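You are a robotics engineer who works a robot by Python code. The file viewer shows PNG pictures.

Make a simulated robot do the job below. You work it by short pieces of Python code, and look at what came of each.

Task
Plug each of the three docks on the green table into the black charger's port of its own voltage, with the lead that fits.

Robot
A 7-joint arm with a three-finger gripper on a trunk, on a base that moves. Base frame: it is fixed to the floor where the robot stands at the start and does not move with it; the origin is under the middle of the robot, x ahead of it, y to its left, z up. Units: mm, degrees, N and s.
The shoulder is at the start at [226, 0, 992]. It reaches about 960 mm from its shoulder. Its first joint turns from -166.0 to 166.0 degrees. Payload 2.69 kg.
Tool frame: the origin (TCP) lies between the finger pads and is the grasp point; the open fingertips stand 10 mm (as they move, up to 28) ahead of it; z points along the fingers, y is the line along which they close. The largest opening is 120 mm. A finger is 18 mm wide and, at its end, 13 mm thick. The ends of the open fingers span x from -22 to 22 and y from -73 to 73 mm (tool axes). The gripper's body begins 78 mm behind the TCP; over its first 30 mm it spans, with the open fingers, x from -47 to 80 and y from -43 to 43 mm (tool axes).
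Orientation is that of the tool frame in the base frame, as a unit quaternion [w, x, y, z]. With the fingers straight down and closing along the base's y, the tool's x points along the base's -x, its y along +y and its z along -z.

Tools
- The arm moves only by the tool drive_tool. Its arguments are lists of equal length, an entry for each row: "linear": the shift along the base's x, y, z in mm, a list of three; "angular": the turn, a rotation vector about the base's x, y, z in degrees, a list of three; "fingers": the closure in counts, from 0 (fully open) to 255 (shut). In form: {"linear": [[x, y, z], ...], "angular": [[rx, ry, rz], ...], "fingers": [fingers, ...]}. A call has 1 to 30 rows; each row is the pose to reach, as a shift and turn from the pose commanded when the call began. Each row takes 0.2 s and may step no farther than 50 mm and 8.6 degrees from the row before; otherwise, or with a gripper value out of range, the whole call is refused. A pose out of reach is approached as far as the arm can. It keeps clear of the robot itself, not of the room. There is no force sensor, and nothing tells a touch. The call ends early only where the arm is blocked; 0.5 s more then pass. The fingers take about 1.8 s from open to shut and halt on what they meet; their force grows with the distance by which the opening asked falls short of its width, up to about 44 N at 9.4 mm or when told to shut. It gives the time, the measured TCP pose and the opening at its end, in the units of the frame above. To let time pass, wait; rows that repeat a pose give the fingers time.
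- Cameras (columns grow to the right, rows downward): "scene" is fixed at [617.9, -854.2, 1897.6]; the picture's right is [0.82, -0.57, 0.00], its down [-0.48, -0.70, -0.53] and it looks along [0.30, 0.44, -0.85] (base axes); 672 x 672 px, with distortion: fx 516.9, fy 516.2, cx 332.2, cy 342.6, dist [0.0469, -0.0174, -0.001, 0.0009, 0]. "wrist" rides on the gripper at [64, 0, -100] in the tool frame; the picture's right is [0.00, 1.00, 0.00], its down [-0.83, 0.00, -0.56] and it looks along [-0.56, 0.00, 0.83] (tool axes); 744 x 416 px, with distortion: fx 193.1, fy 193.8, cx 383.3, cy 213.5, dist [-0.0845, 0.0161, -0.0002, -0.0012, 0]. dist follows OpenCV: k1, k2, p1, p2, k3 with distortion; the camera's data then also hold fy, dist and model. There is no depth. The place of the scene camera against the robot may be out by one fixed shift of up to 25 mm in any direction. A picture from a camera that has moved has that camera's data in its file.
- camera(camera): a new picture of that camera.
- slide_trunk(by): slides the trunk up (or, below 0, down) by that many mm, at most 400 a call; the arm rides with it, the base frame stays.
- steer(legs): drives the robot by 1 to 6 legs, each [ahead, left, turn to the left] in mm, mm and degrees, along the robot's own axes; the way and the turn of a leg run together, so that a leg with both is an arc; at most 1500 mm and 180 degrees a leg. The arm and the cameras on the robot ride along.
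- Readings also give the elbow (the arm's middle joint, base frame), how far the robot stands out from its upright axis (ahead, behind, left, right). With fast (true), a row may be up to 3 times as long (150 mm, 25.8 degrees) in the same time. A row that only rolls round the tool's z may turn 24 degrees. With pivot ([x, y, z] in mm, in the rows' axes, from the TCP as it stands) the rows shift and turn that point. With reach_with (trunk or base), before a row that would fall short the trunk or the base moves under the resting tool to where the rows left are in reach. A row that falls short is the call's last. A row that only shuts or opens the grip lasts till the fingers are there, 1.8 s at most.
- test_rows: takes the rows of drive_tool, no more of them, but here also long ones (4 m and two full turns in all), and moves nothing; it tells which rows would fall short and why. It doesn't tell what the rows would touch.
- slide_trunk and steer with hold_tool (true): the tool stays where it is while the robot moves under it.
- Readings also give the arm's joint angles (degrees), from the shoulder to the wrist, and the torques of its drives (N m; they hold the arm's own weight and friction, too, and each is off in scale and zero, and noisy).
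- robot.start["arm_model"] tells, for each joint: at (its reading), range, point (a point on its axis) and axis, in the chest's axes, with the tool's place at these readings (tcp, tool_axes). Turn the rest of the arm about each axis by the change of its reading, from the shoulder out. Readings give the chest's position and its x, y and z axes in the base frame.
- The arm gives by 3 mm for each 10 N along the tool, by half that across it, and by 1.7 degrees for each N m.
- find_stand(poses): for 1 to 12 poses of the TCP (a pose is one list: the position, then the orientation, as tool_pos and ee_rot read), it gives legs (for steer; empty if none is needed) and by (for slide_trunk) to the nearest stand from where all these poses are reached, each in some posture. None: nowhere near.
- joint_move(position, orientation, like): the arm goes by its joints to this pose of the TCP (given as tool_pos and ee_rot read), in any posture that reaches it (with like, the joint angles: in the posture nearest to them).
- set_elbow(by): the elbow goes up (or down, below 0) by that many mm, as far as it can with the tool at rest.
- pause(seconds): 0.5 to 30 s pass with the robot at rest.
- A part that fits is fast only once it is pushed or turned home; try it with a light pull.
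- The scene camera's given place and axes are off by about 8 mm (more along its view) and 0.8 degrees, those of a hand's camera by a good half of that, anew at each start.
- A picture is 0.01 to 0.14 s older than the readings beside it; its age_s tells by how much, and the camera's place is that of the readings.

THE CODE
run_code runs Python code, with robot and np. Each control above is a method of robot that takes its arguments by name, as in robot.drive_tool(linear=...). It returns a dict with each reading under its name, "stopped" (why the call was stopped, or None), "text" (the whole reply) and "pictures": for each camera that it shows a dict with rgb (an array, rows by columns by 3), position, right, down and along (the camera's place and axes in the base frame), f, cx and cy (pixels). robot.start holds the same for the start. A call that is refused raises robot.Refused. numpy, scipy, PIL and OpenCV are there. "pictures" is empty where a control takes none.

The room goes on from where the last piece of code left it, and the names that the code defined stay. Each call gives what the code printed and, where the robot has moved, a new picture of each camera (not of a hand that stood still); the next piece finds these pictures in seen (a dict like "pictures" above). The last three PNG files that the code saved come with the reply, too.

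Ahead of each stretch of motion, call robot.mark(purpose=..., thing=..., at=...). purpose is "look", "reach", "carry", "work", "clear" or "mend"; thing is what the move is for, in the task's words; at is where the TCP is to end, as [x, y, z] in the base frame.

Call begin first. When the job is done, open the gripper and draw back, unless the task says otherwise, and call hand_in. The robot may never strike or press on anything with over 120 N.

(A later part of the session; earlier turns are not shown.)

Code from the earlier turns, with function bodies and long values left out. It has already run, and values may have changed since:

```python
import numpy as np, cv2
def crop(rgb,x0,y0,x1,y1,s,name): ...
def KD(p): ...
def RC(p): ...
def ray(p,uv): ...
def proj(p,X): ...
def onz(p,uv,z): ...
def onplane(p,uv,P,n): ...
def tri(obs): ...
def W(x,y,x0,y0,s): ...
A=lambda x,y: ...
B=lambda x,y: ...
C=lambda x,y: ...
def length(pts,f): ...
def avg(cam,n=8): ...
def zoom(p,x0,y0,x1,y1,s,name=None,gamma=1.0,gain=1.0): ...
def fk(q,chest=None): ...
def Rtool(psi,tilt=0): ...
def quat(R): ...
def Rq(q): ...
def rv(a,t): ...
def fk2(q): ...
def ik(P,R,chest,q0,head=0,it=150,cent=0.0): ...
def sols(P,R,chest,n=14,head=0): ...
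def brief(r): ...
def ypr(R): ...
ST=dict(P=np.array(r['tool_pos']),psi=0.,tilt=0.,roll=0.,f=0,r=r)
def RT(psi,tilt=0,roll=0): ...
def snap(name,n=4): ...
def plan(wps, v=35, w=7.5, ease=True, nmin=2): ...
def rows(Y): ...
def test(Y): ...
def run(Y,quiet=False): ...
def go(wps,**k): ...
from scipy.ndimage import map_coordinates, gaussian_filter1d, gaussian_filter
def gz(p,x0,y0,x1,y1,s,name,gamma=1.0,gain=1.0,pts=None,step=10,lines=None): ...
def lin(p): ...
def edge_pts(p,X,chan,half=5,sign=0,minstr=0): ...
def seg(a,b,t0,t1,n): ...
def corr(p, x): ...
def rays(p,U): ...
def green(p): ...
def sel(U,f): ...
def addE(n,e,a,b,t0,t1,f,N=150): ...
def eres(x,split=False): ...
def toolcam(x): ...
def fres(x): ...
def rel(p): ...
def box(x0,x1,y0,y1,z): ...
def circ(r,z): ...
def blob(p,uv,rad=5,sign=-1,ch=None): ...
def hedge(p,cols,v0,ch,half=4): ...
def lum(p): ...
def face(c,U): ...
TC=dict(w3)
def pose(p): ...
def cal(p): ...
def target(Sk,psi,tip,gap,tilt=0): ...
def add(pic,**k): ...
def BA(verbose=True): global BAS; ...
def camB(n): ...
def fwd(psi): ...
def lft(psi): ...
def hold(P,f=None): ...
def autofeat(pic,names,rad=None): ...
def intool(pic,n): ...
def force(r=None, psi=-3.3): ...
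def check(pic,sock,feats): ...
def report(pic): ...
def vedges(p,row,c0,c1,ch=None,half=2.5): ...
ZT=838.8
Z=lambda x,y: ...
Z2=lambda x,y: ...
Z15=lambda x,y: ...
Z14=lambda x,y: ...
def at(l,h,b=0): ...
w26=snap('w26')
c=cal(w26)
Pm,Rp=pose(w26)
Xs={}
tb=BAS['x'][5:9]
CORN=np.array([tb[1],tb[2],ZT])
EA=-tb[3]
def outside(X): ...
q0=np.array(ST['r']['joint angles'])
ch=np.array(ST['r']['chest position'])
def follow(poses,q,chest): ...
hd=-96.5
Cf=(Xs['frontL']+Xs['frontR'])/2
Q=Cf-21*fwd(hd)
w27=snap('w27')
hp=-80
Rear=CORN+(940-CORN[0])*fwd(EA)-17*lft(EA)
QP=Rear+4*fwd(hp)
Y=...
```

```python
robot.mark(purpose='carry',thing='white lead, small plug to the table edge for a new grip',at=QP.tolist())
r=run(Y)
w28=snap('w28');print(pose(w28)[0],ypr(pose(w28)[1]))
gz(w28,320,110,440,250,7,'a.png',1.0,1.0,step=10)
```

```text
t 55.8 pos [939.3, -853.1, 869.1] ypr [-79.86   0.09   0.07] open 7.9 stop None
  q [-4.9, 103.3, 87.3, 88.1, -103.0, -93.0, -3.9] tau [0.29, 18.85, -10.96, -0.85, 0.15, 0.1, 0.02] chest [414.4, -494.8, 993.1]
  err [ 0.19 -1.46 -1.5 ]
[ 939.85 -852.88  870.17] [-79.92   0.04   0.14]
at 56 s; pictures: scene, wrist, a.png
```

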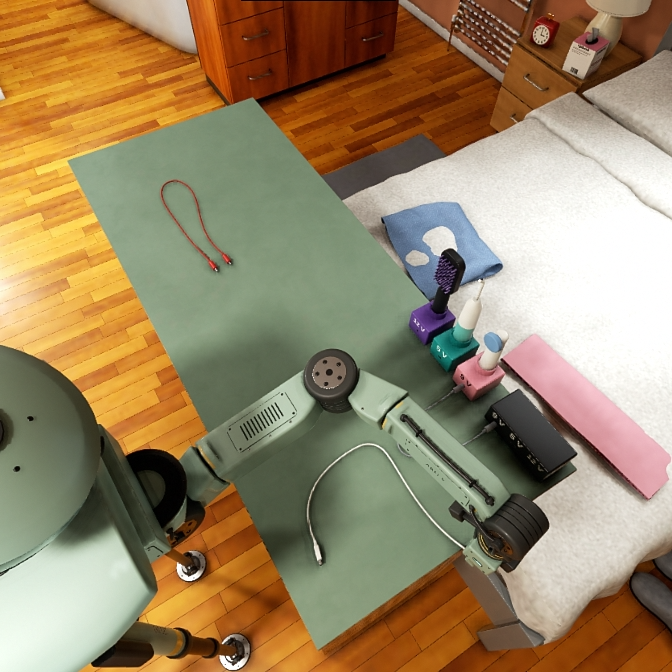

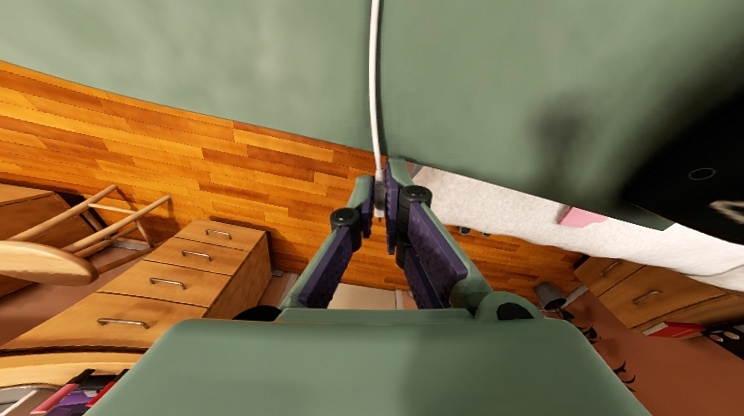

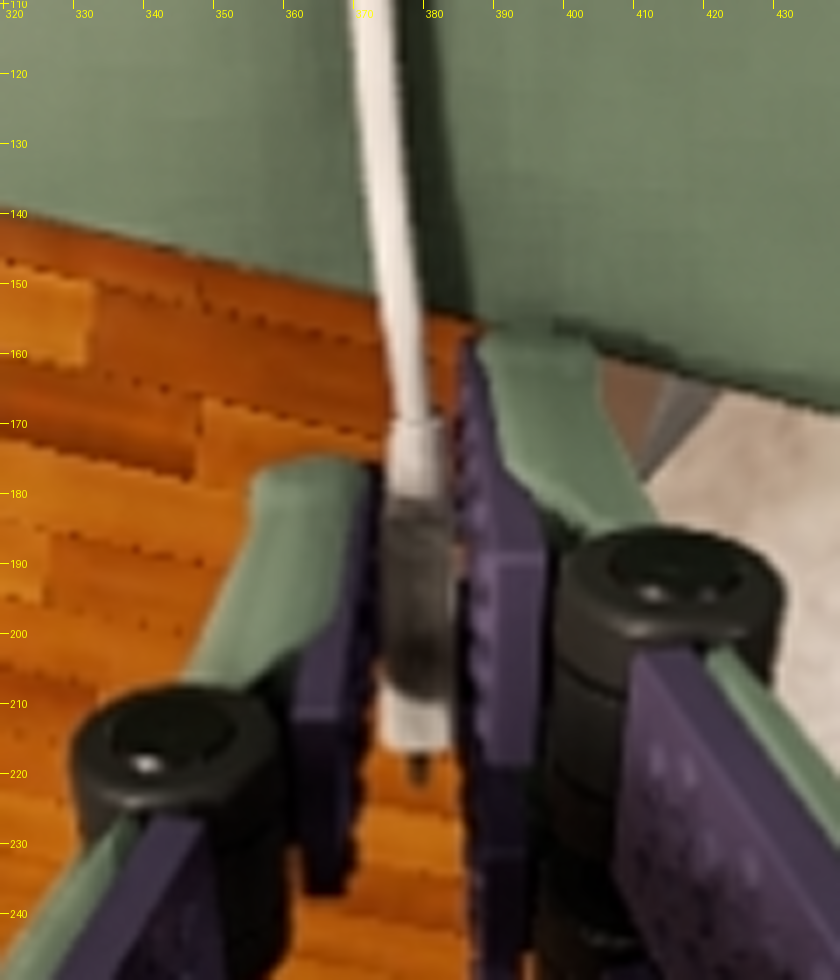

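```python
robot.mark(purpose='clear',thing='white lead, small plug',at=(ST['P']+[0,0,1]).tolist())
r=run([hold(ST['P']+[0,0,0.5],225),hold(ST['P']+[0,0,1],200),hold(ST['P']+[0,0,1],175)])
w29=snap('w29');print(pose(w29)[0],ypr(pose(w29)[1]))
gz(w29,320,110,440,250,7,'a.png',1.0,1.0,step=10)
```

```text
t 57.1 pos [940.2, -853.1, 871.0] ypr [-79.86   0.18   0.15] open 37.3 stop None
  q [-5.0, 103.4, 87.2, 88.1, -103.1, -93.1, -3.9] tau [0.41, 18.05, -10.45, -0.97, 0.03, 0.02, -0.1] chest [414.4, -494.8, 993.1]
  err [ 1.09 -1.46 -0.6 ]
[ 940.42 -853.17  870.84] [-79.94   0.15   0.2 ]
at 57 s; pictures: scene, wrist, a.png
```

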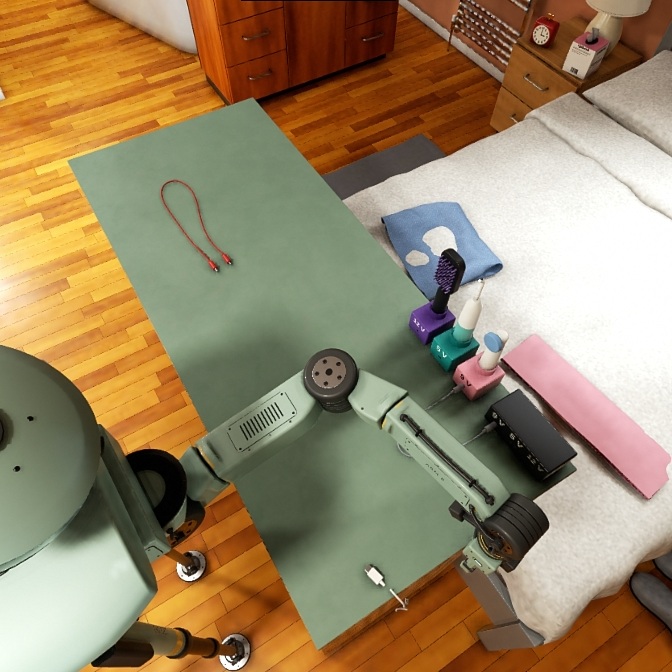

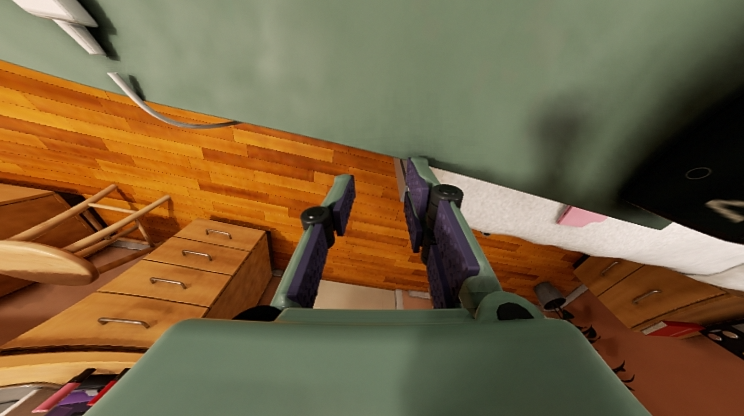

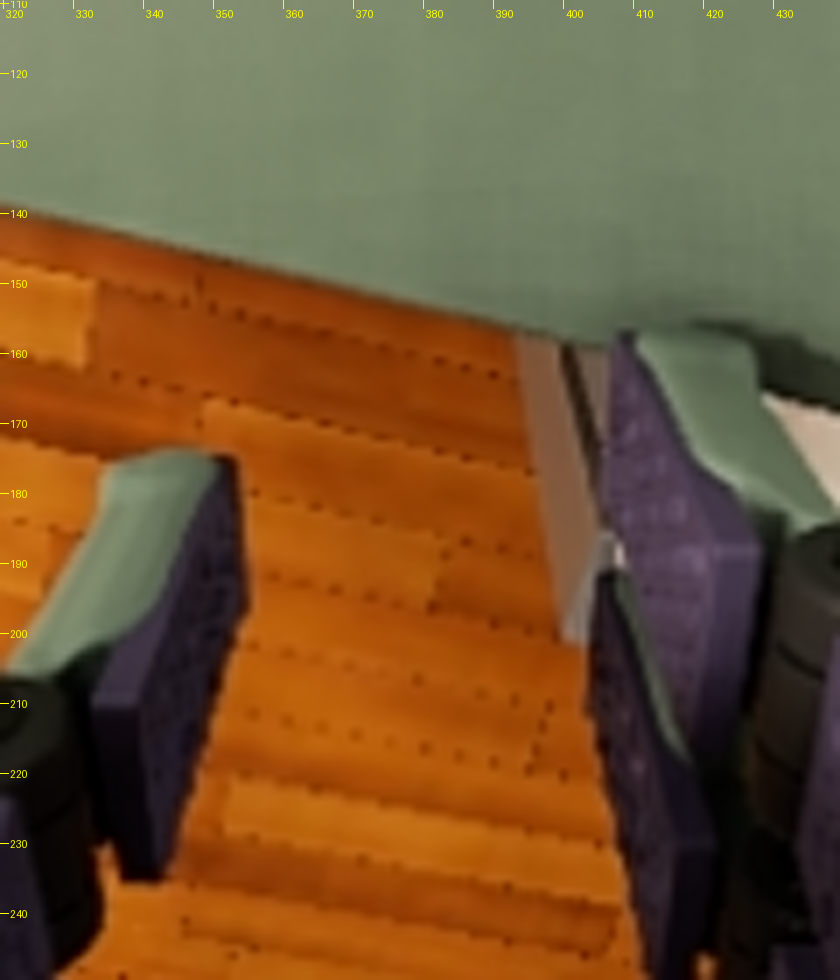

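```python
s7=avg('scene',4);w30=snap('w30')
gz(s7,280,500,560,672,4,'a.png',0.7,step=20)
gz(w30,0,0,420,260,3,'b.png',0.7,step=20)
```

```text
at 58 s; pictures: a.png, b.png
```

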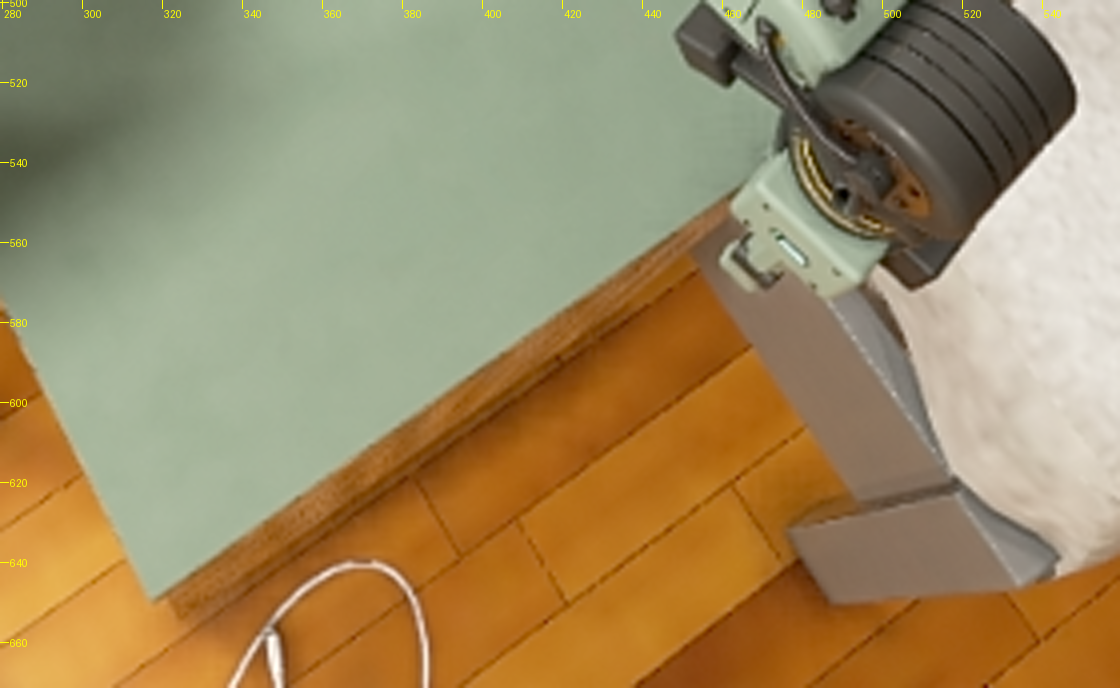

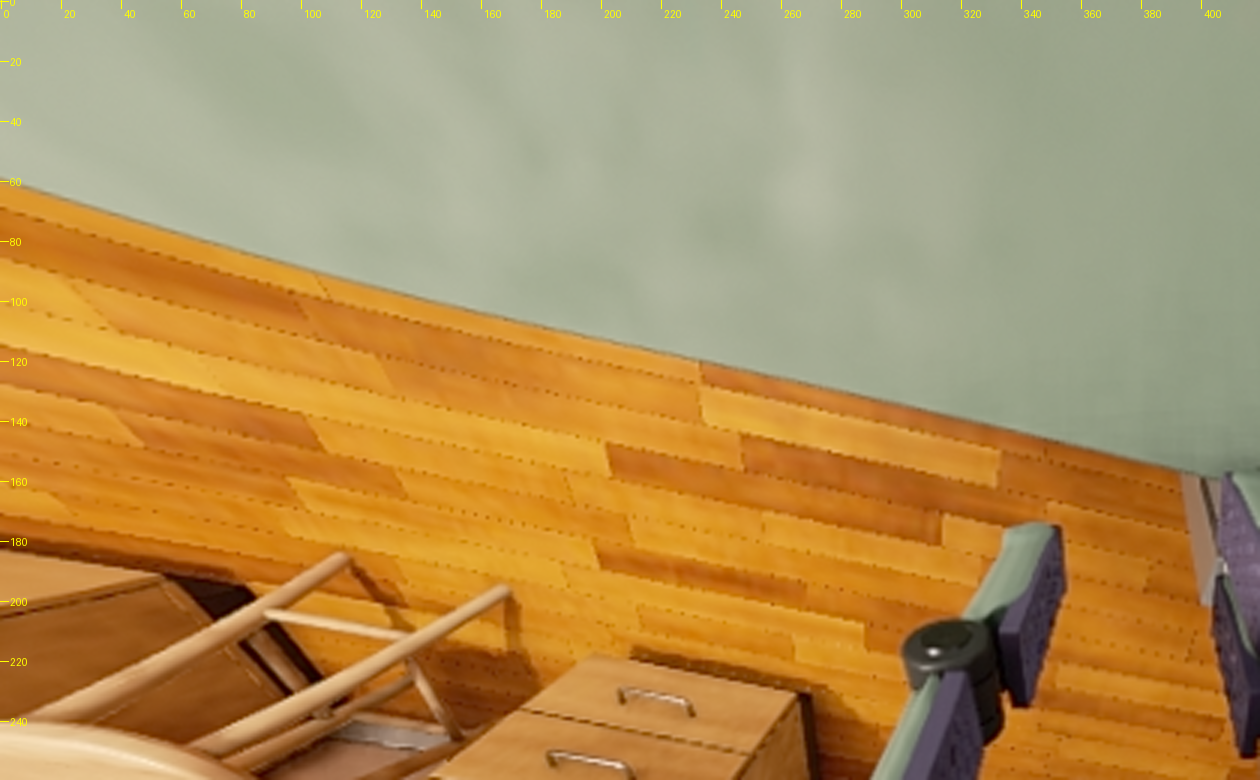

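```python
for n,uv in [('apex',(370,640)),('plug tip',(347,656)),('plug',(349,671)),('leg1',(337,671)),('leg2',(386,671)),('table foot',(324,654)),('table foot2',(452,567)),('bed foot',(477,632)),('bed foot2',(487,650))]: print(n,onz(s7,uv,0))
c=camB('w2')
for uv in[(133,172),(186,189),(212,214),(277,230),(100,185),(222,30),(150,0)]:print(uv,onz(c,uv,0))
c=cal(w30)
for uv in[(115,185),(168,197),(198,219),(267,231),(55,192)]:print(uv,onz(c,uv,0))
gz(s7,325,625,400,672,14,'a.png',0.9,step=5)
print(ST['r']['text'])
```

```text
apex [ 757.57 -860.26    0.  ]
plug tip [ 673.08 -853.97    0.  ]
plug [ 655.74 -888.92    0.  ]
leg1 [ 625.38 -868.17    0.  ]
leg2 [ 749.41 -952.72    0.  ]
table foot [ 617.02 -809.28    0.  ]
table foot2 [1113.1  -846.52    0.  ]
bed foot [ 1051.24 -1032.77     0.  ]
bed foot2 [ 1043.35 -1085.66     0.  ]
(133, 172) [ -582.74 -1535.66     0.  ]
(186, 189) [ -268.96 -1558.67     0.  ]
(212, 214) [ -125.23 -1717.17     0.  ]
(277, 230) [  332.42 -1708.35     0.  ]
(100, 185) [ -830.61 -1712.63     0.  ]
(222, 30) [  52.49 -657.02    0.  ]
(150, 0) [-202.52 -656.37    0.  ]
(115, 185) [ -574.64 -1528.44     0.  ]
(168, 197) [ -277.46 -1559.54     0.  ]
(198, 219) [ -137.58 -1704.      -0.  ]
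(267, 231) [  324.26 -1717.15    -0.  ]
(55, 192) [ -939.38 -1646.22     0.  ]
time_s: 57.1
tool_pos: [940.2, -853.1, 871.0]
ee_rot: [0.002, 0.642, 0.767, 0.0]
opening: 37.3
joint angles: [-5.0, 103.4, 87.2, 88.1, -103.1, -93.1, -3.9]
joint torques: [0.41, 18.05, -10.45, -0.97, 0.03, 0.02, -0.1]
elbow: [866.5, -500.5, 1077.1]
joints allow a turn about the tool's z of: [170.0, -170.0]
trunk travel left (down, up): [-569.0, 44.0]
robot x, y, heading: [285.2, -495.4, -0.2]
stands out: [697.0, 306.0, 306.0, 407.0]
chest position: [414.4, -494.8, 993.1]
chest axes: [[1.0, 0.0007, 0.0], [-0.0007, 1.0, 0.0], [0.0, 0.0, 1.0]]
at 58 s; pictures: a.png
```

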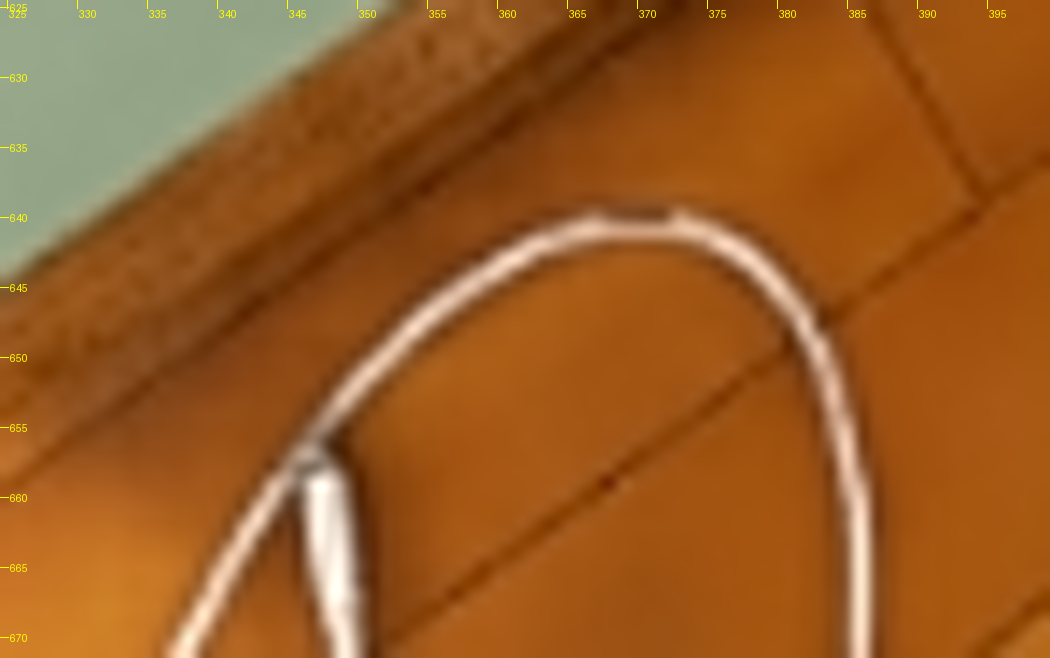

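```python
robot.mark(purpose='mend',thing='white lead on the floor',at=[760,-1010,900])
Y=plan([[900,-900,892,-68,0,0,175],[760,-1010,900,-25,0,0,175]]);test(Y)
r=run(Y)
w31=snap('w31')
print(proj(cal(w31),[[757,-860,0],[665,-870,0]]))
gz(w31,320,30,460,150,8,'a.png',0.9,step=10)
```

```text
every row is in reach
t 60.6 pos [760.7, -1009.4, 897.7] ypr [-24.82   0.17   0.27] open 37.3 stop None
  q [21.8, 108.8, 90.3, 82.6, -108.4, -92.3, -79.8] tau [0.05, 18.77, -9.81, -2.38, 0.08, 0.06, -0.05] chest [415.6, -493.0, 993.8]
  err [ 0.7  0.6 -2.3]
[[411.5   86.02]
 [401.7   64.69]]
at 61 s; pictures: scene, wrist, a.png
```

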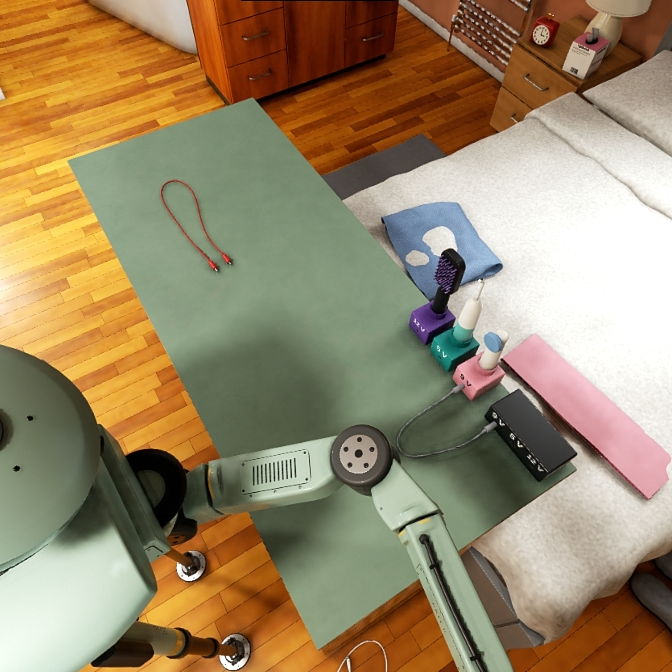

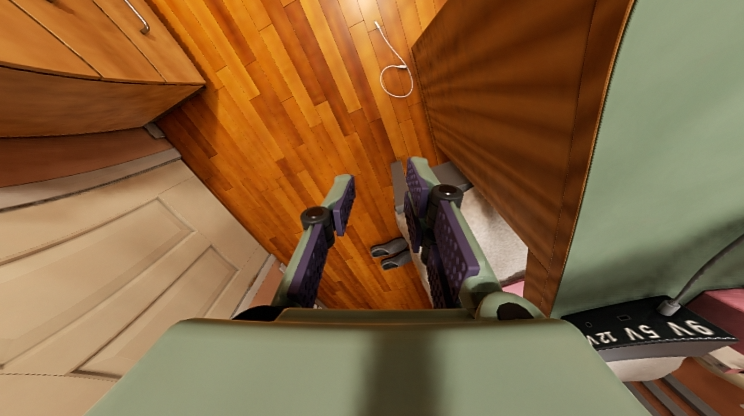

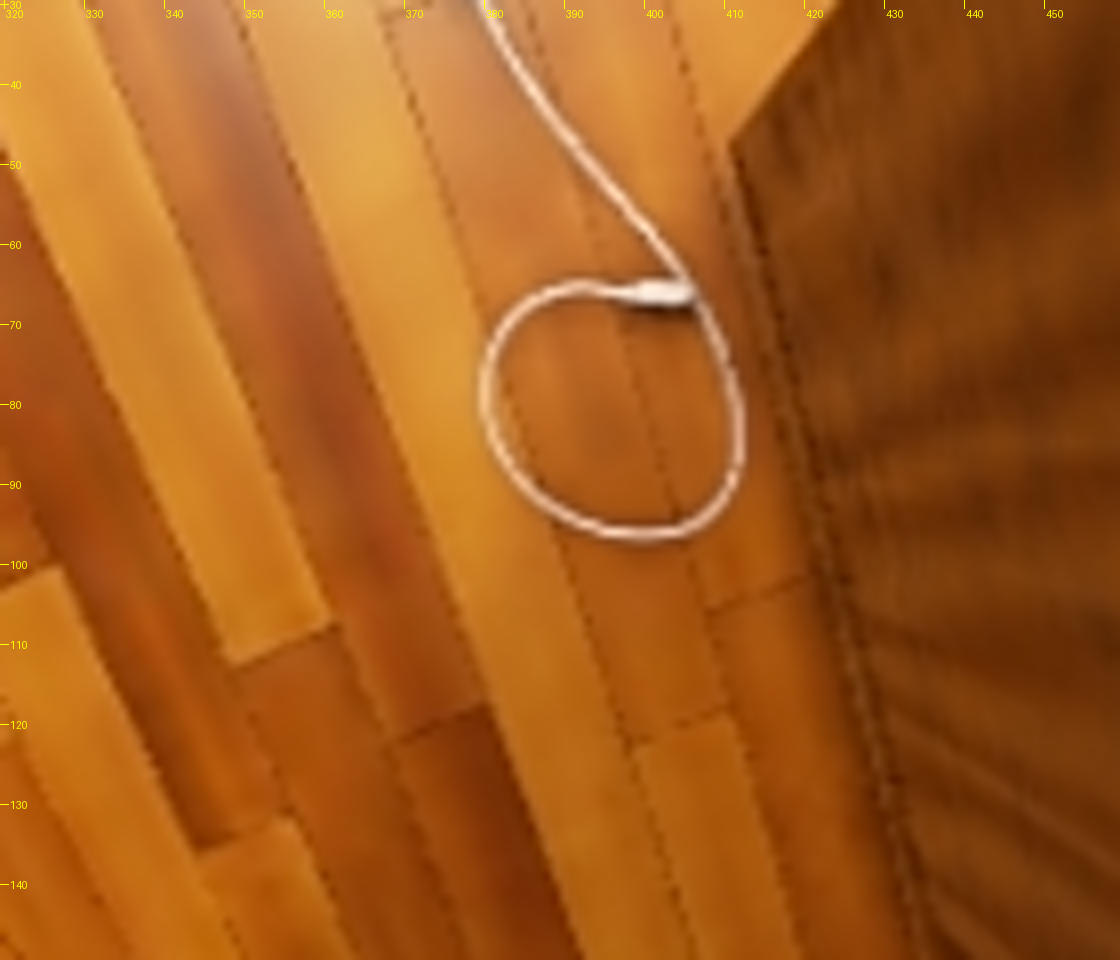

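```python
gz(w31,360,8,420,78,14,'a.png',1.3,step=5)
c=cal(w31)
for uv in[(375.5,21),(377,25),(380,31),(390,48),(405,64),(406,66),(398,66),(380,80),(400,96),(412,84)]:print(uv,onz(c,uv,4))
```

```text
(375.5, 21) [ 488.54 -909.01    4.  ]
(377, 25) [ 502.14 -908.98    4.  ]
(380, 31) [ 524.14 -906.23    4.  ]
(390, 48) [ 591.62 -892.42    4.  ]
(405, 64) [ 668.45 -856.68    4.  ]
(406, 66) [ 676.87 -855.44    4.  ]
(398, 66) [ 663.21 -886.61    4.  ]
(380, 80) [ 679.23 -978.24    4.  ]
(400, 96) [ 773.08 -922.2     4.  ]
(412, 84) [ 750.3  -855.71    4.  ]
at 61 s; pictures: a.png
```

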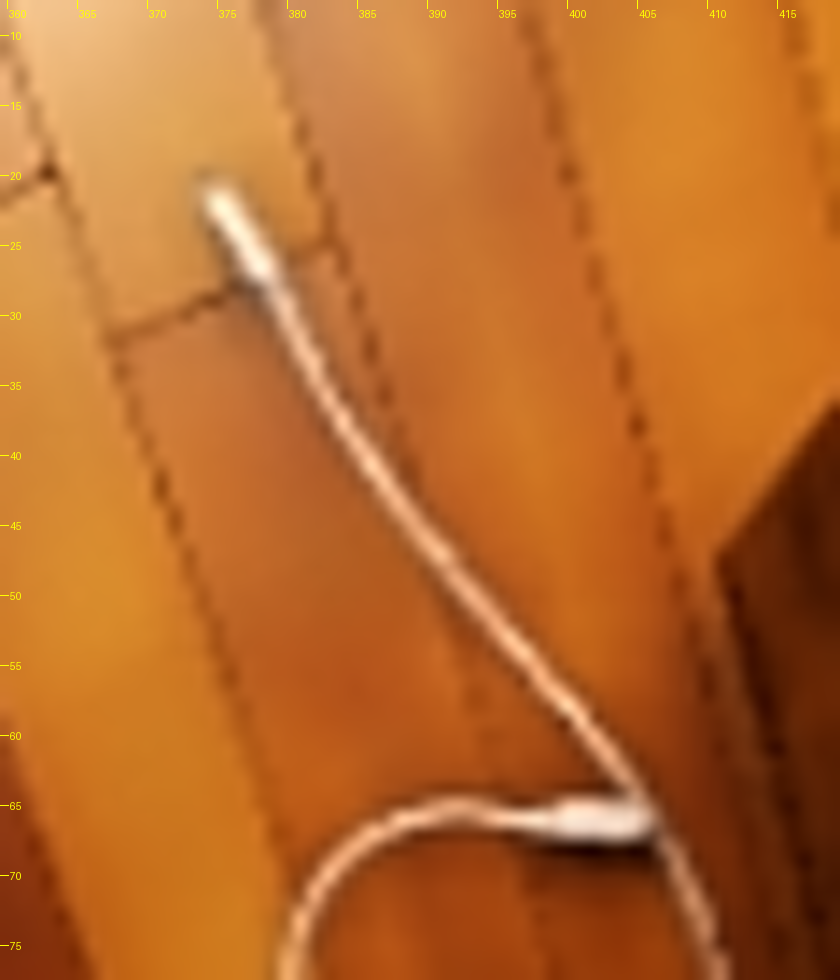

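```python
def resync(r):
    # after a base or trunk move: take the measured pose as the commanded one
    ST['P']=np.array(r['tool_pos']);ST['r']=r
chest=np.array([89,-900,700.])
q=np.array(ST['r']['joint angles'])
ps=[(np.array([760,-1010,900.]),RT(-25))]*3
o=follow(ps,q,chest+[0,0,293]);print(o[-1][0].round(0),o[-1][1:3],o[-1][3].round(0))
ps=[(np.array([760,-1010,900.])+t*np.array([-240,90,-480]),RT(-25-100*t)) for t in np.linspace(0,1,8)]
o=follow(ps,o[-1][0],chest+[0,0,293])
for a in o:print(a[0].round(0),round(a[1],3),round(a[2]),a[3].round(0))
ps=[(np.array([520,-920,130.])+t*np.array([-17,11,-95]),RT(-125-55*t)) for t in np.linspace(0,1,4)]
o=follow(ps,o[-1][0],chest)
for a in o:print(a[0].round(0),round(a[1],3),round(a[2]),a[3].round(0))
robot.mark(purpose='mend',thing='white lead on the floor',at=[760,-1010,900])
r=robot.steer(legs=[[-324,-405,0]],hold_tool=True);print(r['text']);ST['r']=r
```

```text
[ -30.  104.   86.   79. -103.  -97.  -26.] (np.float64(9.221090202594095e-16), np.float64(18.282931947296603)) [ 508. -756. 1085.]
[ -30.  104.   86.   79. -104.  -97.  -26.] 0.0 18 [ 508. -756. 1085.]
[-36.  99.  88.  92. -99. -91. -17.] 0.0 24 [ 496. -718. 1052.]
[-41.  94.  93. 102. -93. -87.  -7.] 0.0 28 [ 482. -690. 1017.]
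[-45.  89.  99. 109. -86. -82.   4.] 0.0 33 [ 467. -668.  982.]
[-49.  84. 106. 113. -78. -77.  16.] 0.0 34 [ 449. -653.  947.]
[-52.  79. 115. 114. -69. -73.  29.] 0.0 32 [ 429. -643.  910.]
[-56.  73. 123. 113. -60. -69.  42.] 0.0 24 [ 405. -637.  870.]
[-60.  66. 130. 109. -50. -65.  58.] 0.0 17 [ 373. -637.  826.]
[-63.  63. 128. 110. -49. -69.  60.] 0.0 19 [ 356. -636.  517.]
[-63.  61. 131. 106. -47. -66.  80.] 0.0 16 [ 350. -642.  504.]
[-64.  58. 132. 101. -44. -63. 100.] 0.0 15 [ 342. -651.  487.]
[-64.  54. 134.  96. -42. -61. 120.] 0.0 13 [ 332. -660.  470.]
time_s: 71.3
tool_pos: [760.3, -1005.1, 899.3]
ee_rot: [0.003, 0.217, 0.976, 0.001]
opening: 37.3
joint angles: [-30.3, 103.4, 84.3, 80.2, -102.1, -97.6, -26.2]
joint torques: [0.83, 19.52, -10.76, -1.39, -0.07, -0.01, 0.0]
elbow: [507.5, -748.3, 1079.3]
trunk travel left (down, up): [-569.0, 45.0]
robot x, y, heading: [-31.4, -897.7, 0.1]
stands out: [846.0, 306.0, 306.0, 306.0]
chest position: [90.6, -895.6, 991.5]
chest axes: [[1.0, 0.0007, 0.0], [-0.0007, 1.0, -0.0003], [0.0, 0.0003, 1.0]]
at 71 s; pictures: scene, wrist
```

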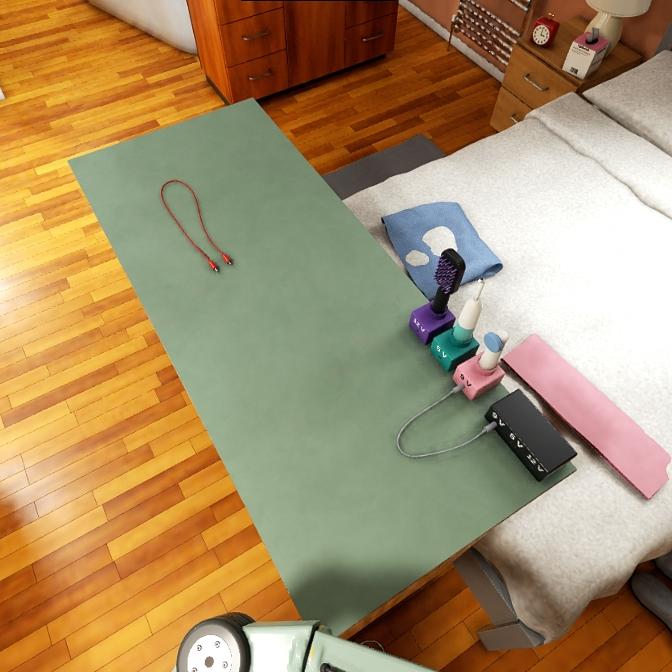

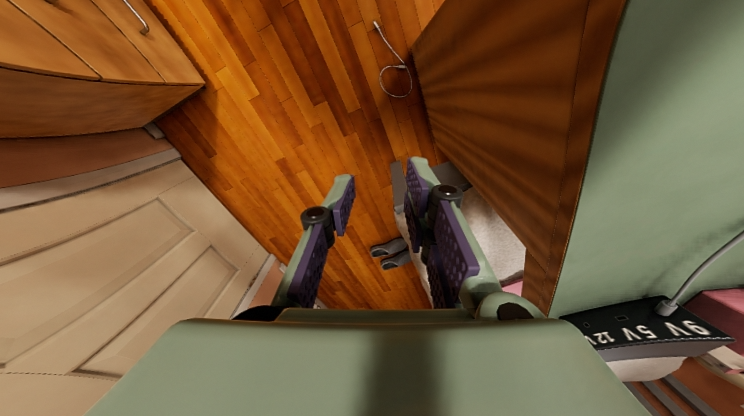

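```python
def resync(r):
    R=Rq(r['ee_rot']);e=ypr(R);ps=e[0]+360*round((ST['psi']-e[0])/360)
    ST.update(P=np.array(r['tool_pos']),r=r,psi=ps,tilt=e[1],roll=e[2],R=R)
ST['P']=np.array(r['tool_pos'])
robot.mark(purpose='mend',thing='white lead on the floor',at=[505,-915,80])
Y=plan([[590,-980,800,-65,0,0,175],[515,-945,600,-125,0,0,175],[505,-915,400,-180,0,0,175]],v=42);print(len(Y));test(Y)
r=run(Y)
w32=snap('w32')
r=robot.slide_trunk(by=-300);brief(r);print(r['elbow']);ST['P']=ST['P']+[0,0,-300];ST['r']=r;print(np.array(r['tool_pos'])-ST['P'])
w33=snap('w33');print(pose(w33)[0],ypr(pose(w33)[1]))
gz(w33,340,100,430,200,10,'a.png',1.0,step=5)
```

```text
22
every row is in reach
t 76.0 pos [504.3, -916.2, 399.1] ypr [180.     0.57   0.23] open 37.3 stop None
  q [-49.3, 74.9, 139.6, 108.8, -53.0, -52.1, 100.7] tau [0.39, 12.88, -6.9, 4.64, 0.16, 0.01, -0.05] chest [90.6, -895.9, 991.0]
  err [-0.7 -1.2 -0.9]
t 80.2 pos [504.9, -915.3, 98.9] ypr [-179.89    0.57    0.23] open 37.3 stop None
  q [-49.7, 74.5, 139.3, 108.6, -52.8, -52.4, 101.0] tau [0.97, 12.38, -6.63, 4.11, 0.07, 0.15, -0.02] chest [90.0, -897.0, 691.8]
[429.3, -652.8, 568.7]
[-0.1 -0.3 -1.1]
[ 505.14 -915.11   99.22] [-179.92    0.48    0.19]
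at 80 s; pictures: scene, wrist, a.png
```

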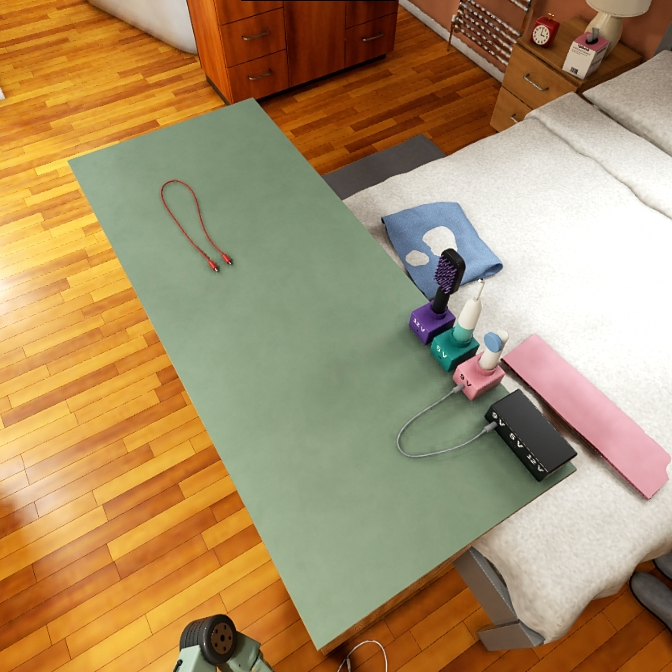

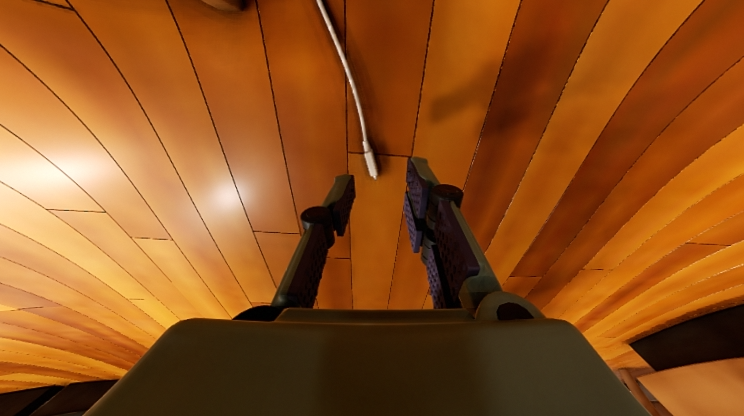

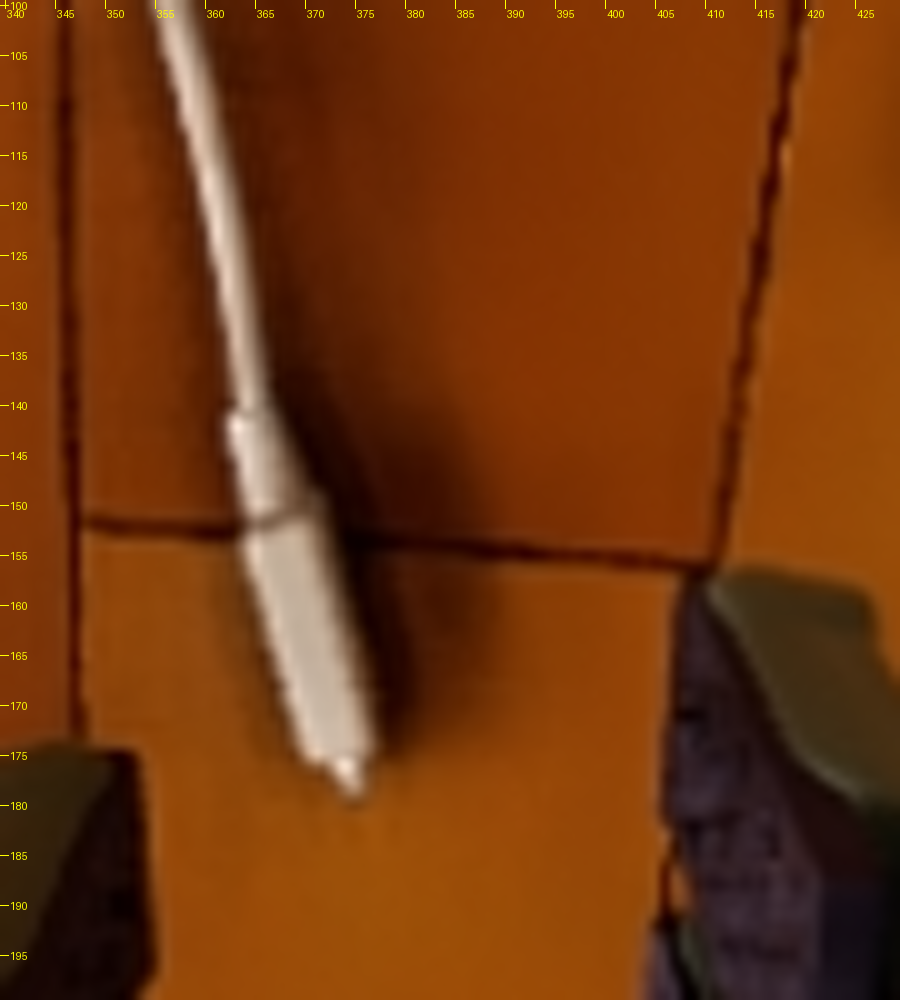

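```python
def rect(p,z,x0,x1,y0,y1,s):
    xx,yy=np.meshgrid(np.arange(x0,x1,s),np.arange(y0,y1,s));U=proj(p,np.c_[xx.ravel(),yy.ravel(),0*xx.ravel()+z])
    return map_coordinates(lum(p),[U[:,1],U[:,0]],order=1).reshape(xx.shape),U.reshape(*xx.shape,2)
ca,cb=cal(w32),cal(w33);res=[]
for z in np.arange(-6,6.1,1):
    best=[]
    a,Ua=rect(ca,z,330,600,-1200,-640,1.5);b,Ub=rect(cb,z,330,600,-1200,-640,1.5)
    m=np.ones(a.shape,bool)
    for U in(Ua,Ub): m&=(U[...,1]>5)&(U[...,1]<290)&(U[...,0]>20)&(U[...,0]<724)&~((U[...,1]>145)&(U[...,0]>270)&(U[...,0]<500))
    m&=(np.abs(Ub[...,0]-360)>30)
    hp_=lambda v:gaussian_filter(v,1.5)-gaussian_filter(v,5)
    a,b=hp_(np.log(a+5)),hp_(np.log(b+5))
    sc=[(np.corrcoef(np.roll(a,k,0)[m],b[m])[0,1],k) for k in(-1,0,1)]
    print(z,np.round(max(sc),3))
Pm,Rp=pose(w33);Z=lambda x,y:W(x,y,340,100,10)
for zf in(0,-2):
  Xs={}
  for n,uv,h in[('rearL',Z(241,540),13),('rearR',Z(312,520),13),('frontL',Z(308,765),13),('frontR',Z(366,750),13),('relief',Z(250,410),9)]:
    X=onz(cb,uv,zf+h);Xs[n]=X;print(n,X)
  print(np.degrees(np.arctan2(*(Xs['frontL']-Xs['rearL'])[1::-1])))
```

```text
-6.0 [ 0.73 -1.  ]
-5.0 [ 0.79 -1.  ]
-4.0 [ 0.83 -1.  ]
-3.0 [0.85 0.  ]
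-2.0 [0.85 0.  ]
-1.0 [0.83 0.  ]
0.0 [0.78 0.  ]
1.0 [0.72 0.  ]
2.0 [0.64 0.  ]
3.0 [0.58 1.  ]
4.0 [0.53 1.  ]
5.0 [0.46 1.  ]
6.0 [0.4 1. ]
rearL [ 510.72 -898.66   13.  ]
rearR [ 512.73 -905.64   13.  ]
frontL [ 487.12 -904.63   13.  ]
frontR [ 488.83 -910.69   13.  ]
relief [ 522.18 -899.68    9.  ]
-165.79090344230914
rearL [ 510.09 -898.47   11.  ]
rearR [ 512.13 -905.53   11.  ]
frontL [ 486.24 -904.51   11.  ]
frontR [ 487.98 -910.63   11.  ]
relief [ 521.69 -899.51    7.  ]
-165.79090344230914
at 80 s; pictures: none, as the robot has not moved
```

```python
ZF=-2.3;FL=29.5;G=13.8
hd=-167.0;O=np.array([487.1,-907.6,ZF])+3.55*lft(hd)
def vp(l,h,ro=10,xp=23.0,f=226,psi=None,g=None):
    psi=hd if psi is None else psi;g=G if g is None else g
    X=O-xp*fwd(hd)+l*lft(hd)+[0,0,h];return [*(X-RT(psi,0,ro)@[0,g/2,FL]-OFF),psi,0,ro,f]
OFF=np.array([0,0,-0.6])
robot.mark(purpose='mend',thing='white lead, small plug: lay it flat and grip it',at=vp(-24,8.5)[:3])
Y=plan([vp(-24,25),vp(-24,8.5)],v=16,w=4);print(len(Y));test(Y)
r=run(Y)
w34=snap('w34');print(pose(w34)[0],ypr(pose(w34)[1]))
gz(w34,345,140,445,240,10,'a.png',0.6,1.2,step=5)
```

```text
7
every row is in reach
t 82.0 pos [503.9, -871.2, 34.8] ypr [-166.99    0.12   10.15] open 13.8 stop None
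  q [-66.1, 64.9, 140.8, 97.9, -52.7, -40.9, 110.8] tau [0.52, 11.39, -6.35, 5.1, 0.0, 0.34, -0.02] chest [90.9, -895.3, 692.1]
  err [ 1.67 -0.31  0.15]
[ 504.25 -870.44   35.12] [-167.07    0.09   10.14]
at 82 s; pictures: scene, wrist, a.png
```

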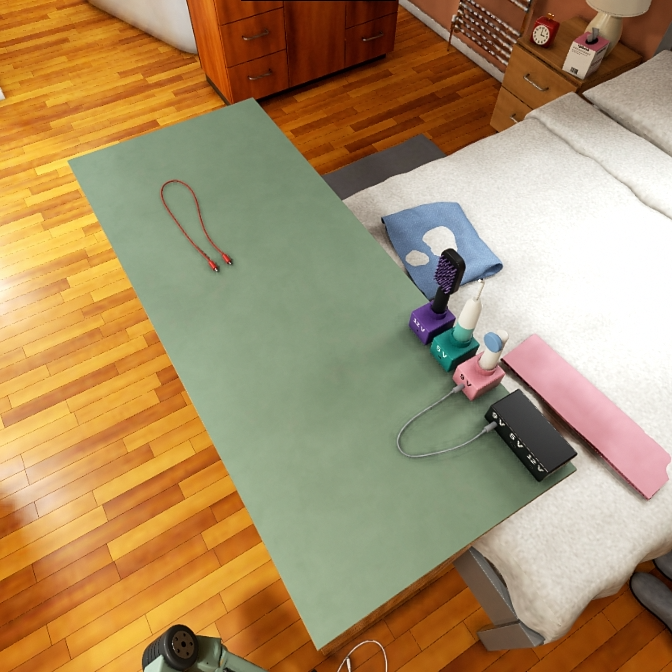

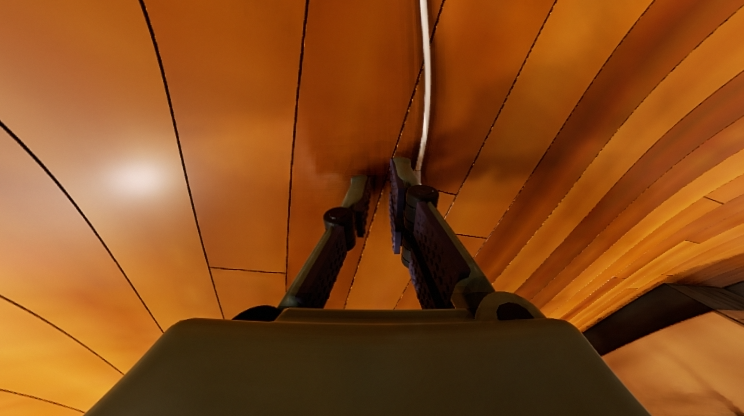

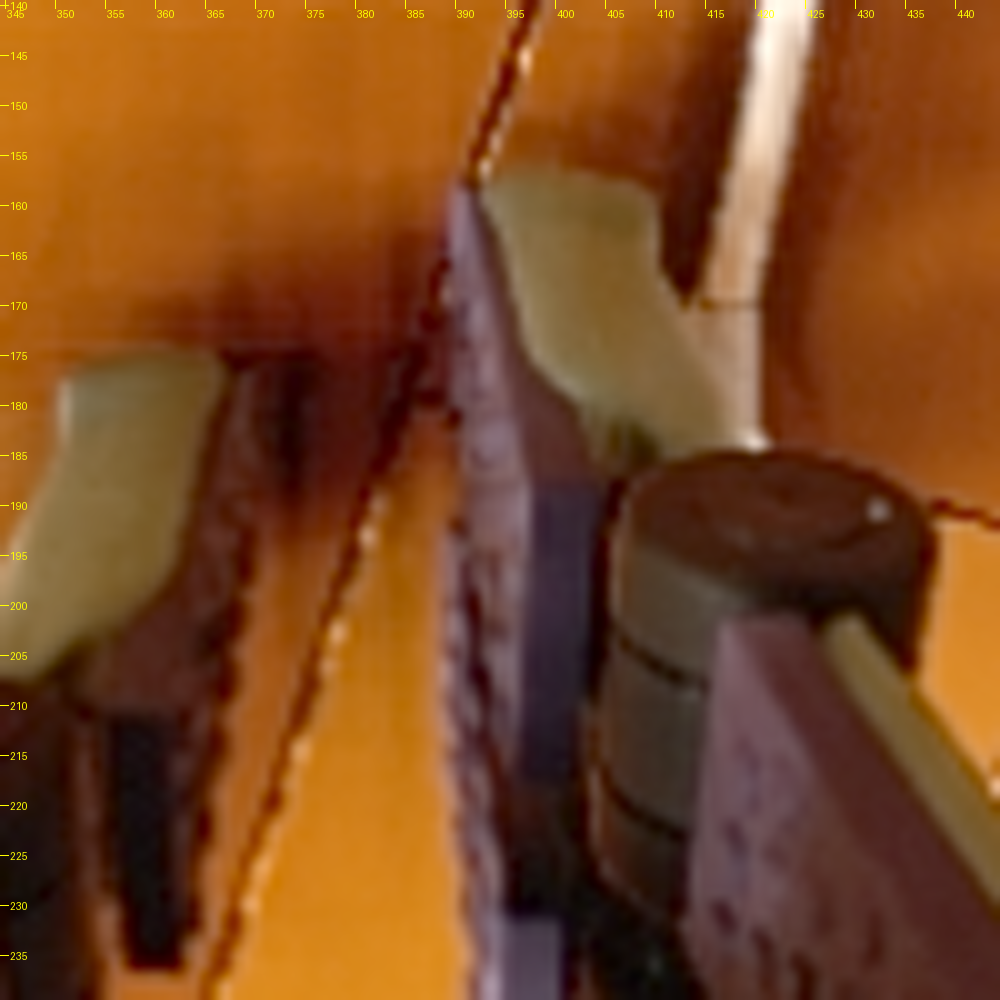

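```python
def inplug(X): v=np.array(X)-O;return np.round([-v@fwd(hd),v@lft(hd),v[2]],2)
def state(p):
    Pm,Rp=pose(p);return inplug(Pm+Rp@[0,G/2,FL])
print('F edge',state(w34),'relief end',inplug(onz(cal(w34),(417.5,170),ZF+9)))
print('gap',onz(TC,(389.4,158),28),onz(TC,(369.3,175),28))
OFF=pose(w34)[0]-ST['P'];OFF*=0.8;print(OFF)
r=run([vp(-21,8.0),vp(-18.5,8.9),vp(-16,10.1),vp(-13,10.9),vp(-10,10.9),vp(-7,10.3),vp(-4,9.6),vp(-1,9.0),vp(2,8.6)])
w35=snap('w35');print('F edge',state(w35))
gz(w35,345,140,445,240,10,'a.png',0.6,1.2,step=5)
```

```text
F edge [ 25.01 -23.91   9.6 ] relief end [35.32 -2.84  9.  ]
gap [20.93  6.27 28.  ] [ 8.42 -7.79 28.  ]
[1.61 0.36 0.37]
t 84.1 pos [505.2, -897.4, 33.6] ypr [-166.87    0.13   10.14] open 13.8 stop None
  q [-64.1, 62.7, 139.5, 97.9, -50.5, -43.0, 107.7] tau [0.64, 10.47, -6.68, 4.75, 0.01, 0.24, -0.01] chest [90.9, -895.3, 692.1]
  err [-1.26 -0.82 -0.18]
F edge [19.32  1.79  7.77]
at 84 s; pictures: scene, wrist, a.png
```

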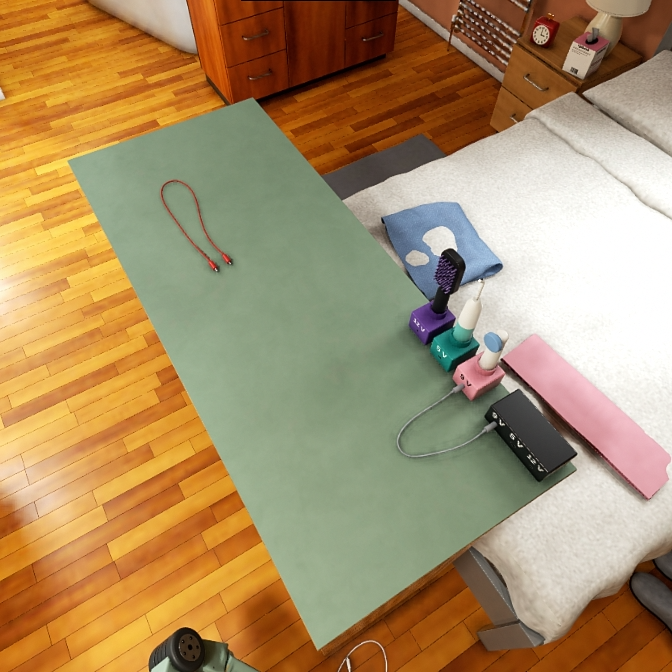

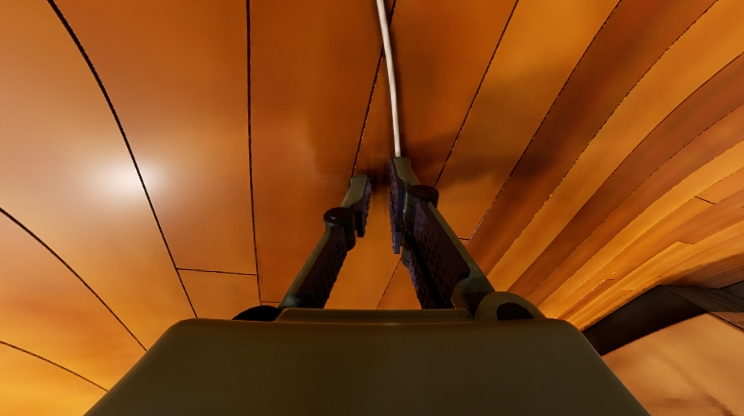

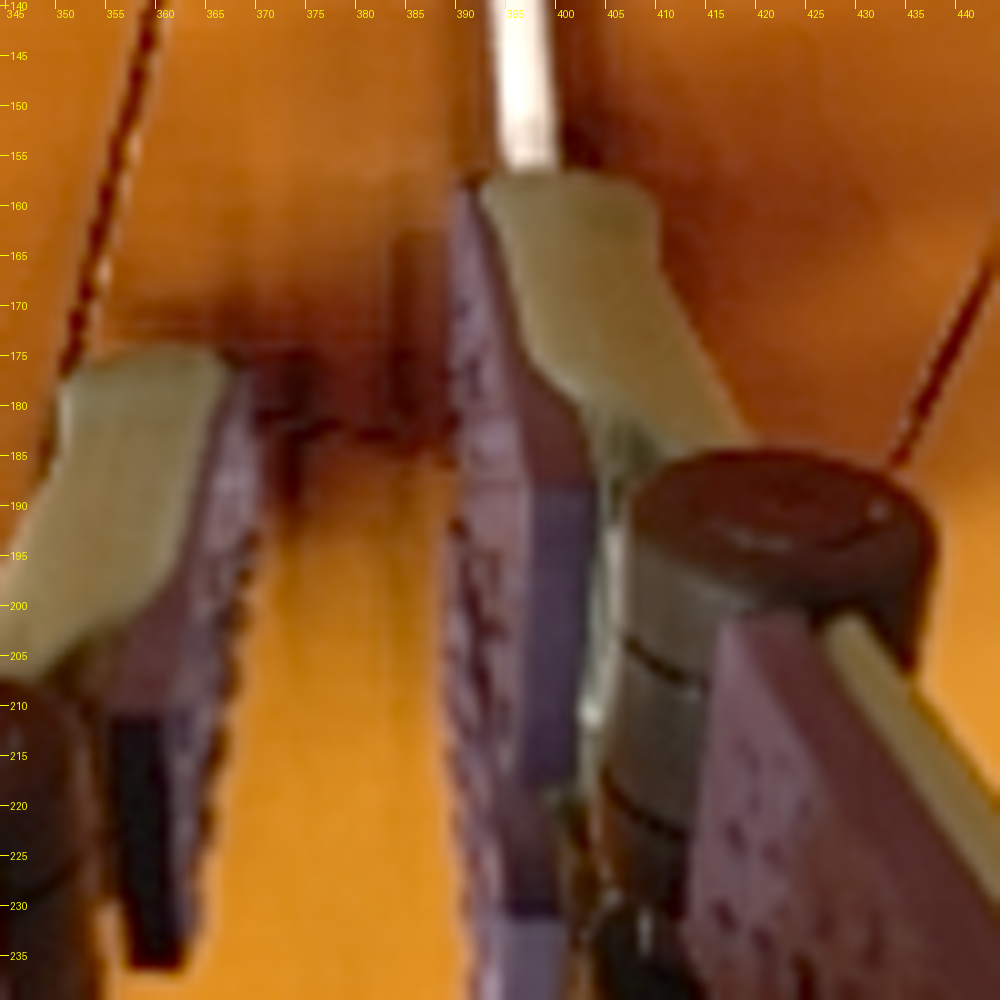

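```python
r=run([vp(4.5,8.6,xp=24.2),vp(7,8.6,xp=25.4),vp(9.5,8.6,xp=26.4)])
w36=snap('w36');print('F edge',state(w36))
gz(w36,345,140,445,240,10,'a.png',0.6,1.2,step=5)
```

```text
t 85.2 pos [510.0, -903.3, 33.4] ypr [-166.99    0.12   10.15] open 13.8 stop None
  q [-63.0, 62.3, 138.8, 97.4, -50.9, -43.4, 107.6] tau [0.64, 10.44, -7.07, 4.54, 0.09, 0.38, -0.07] chest [90.9, -895.3, 692.0]
  err [-1.46 -0.18 -0.38]
F edge [23.36  9.21  8.39]
at 85 s; pictures: scene, wrist, a.png
```

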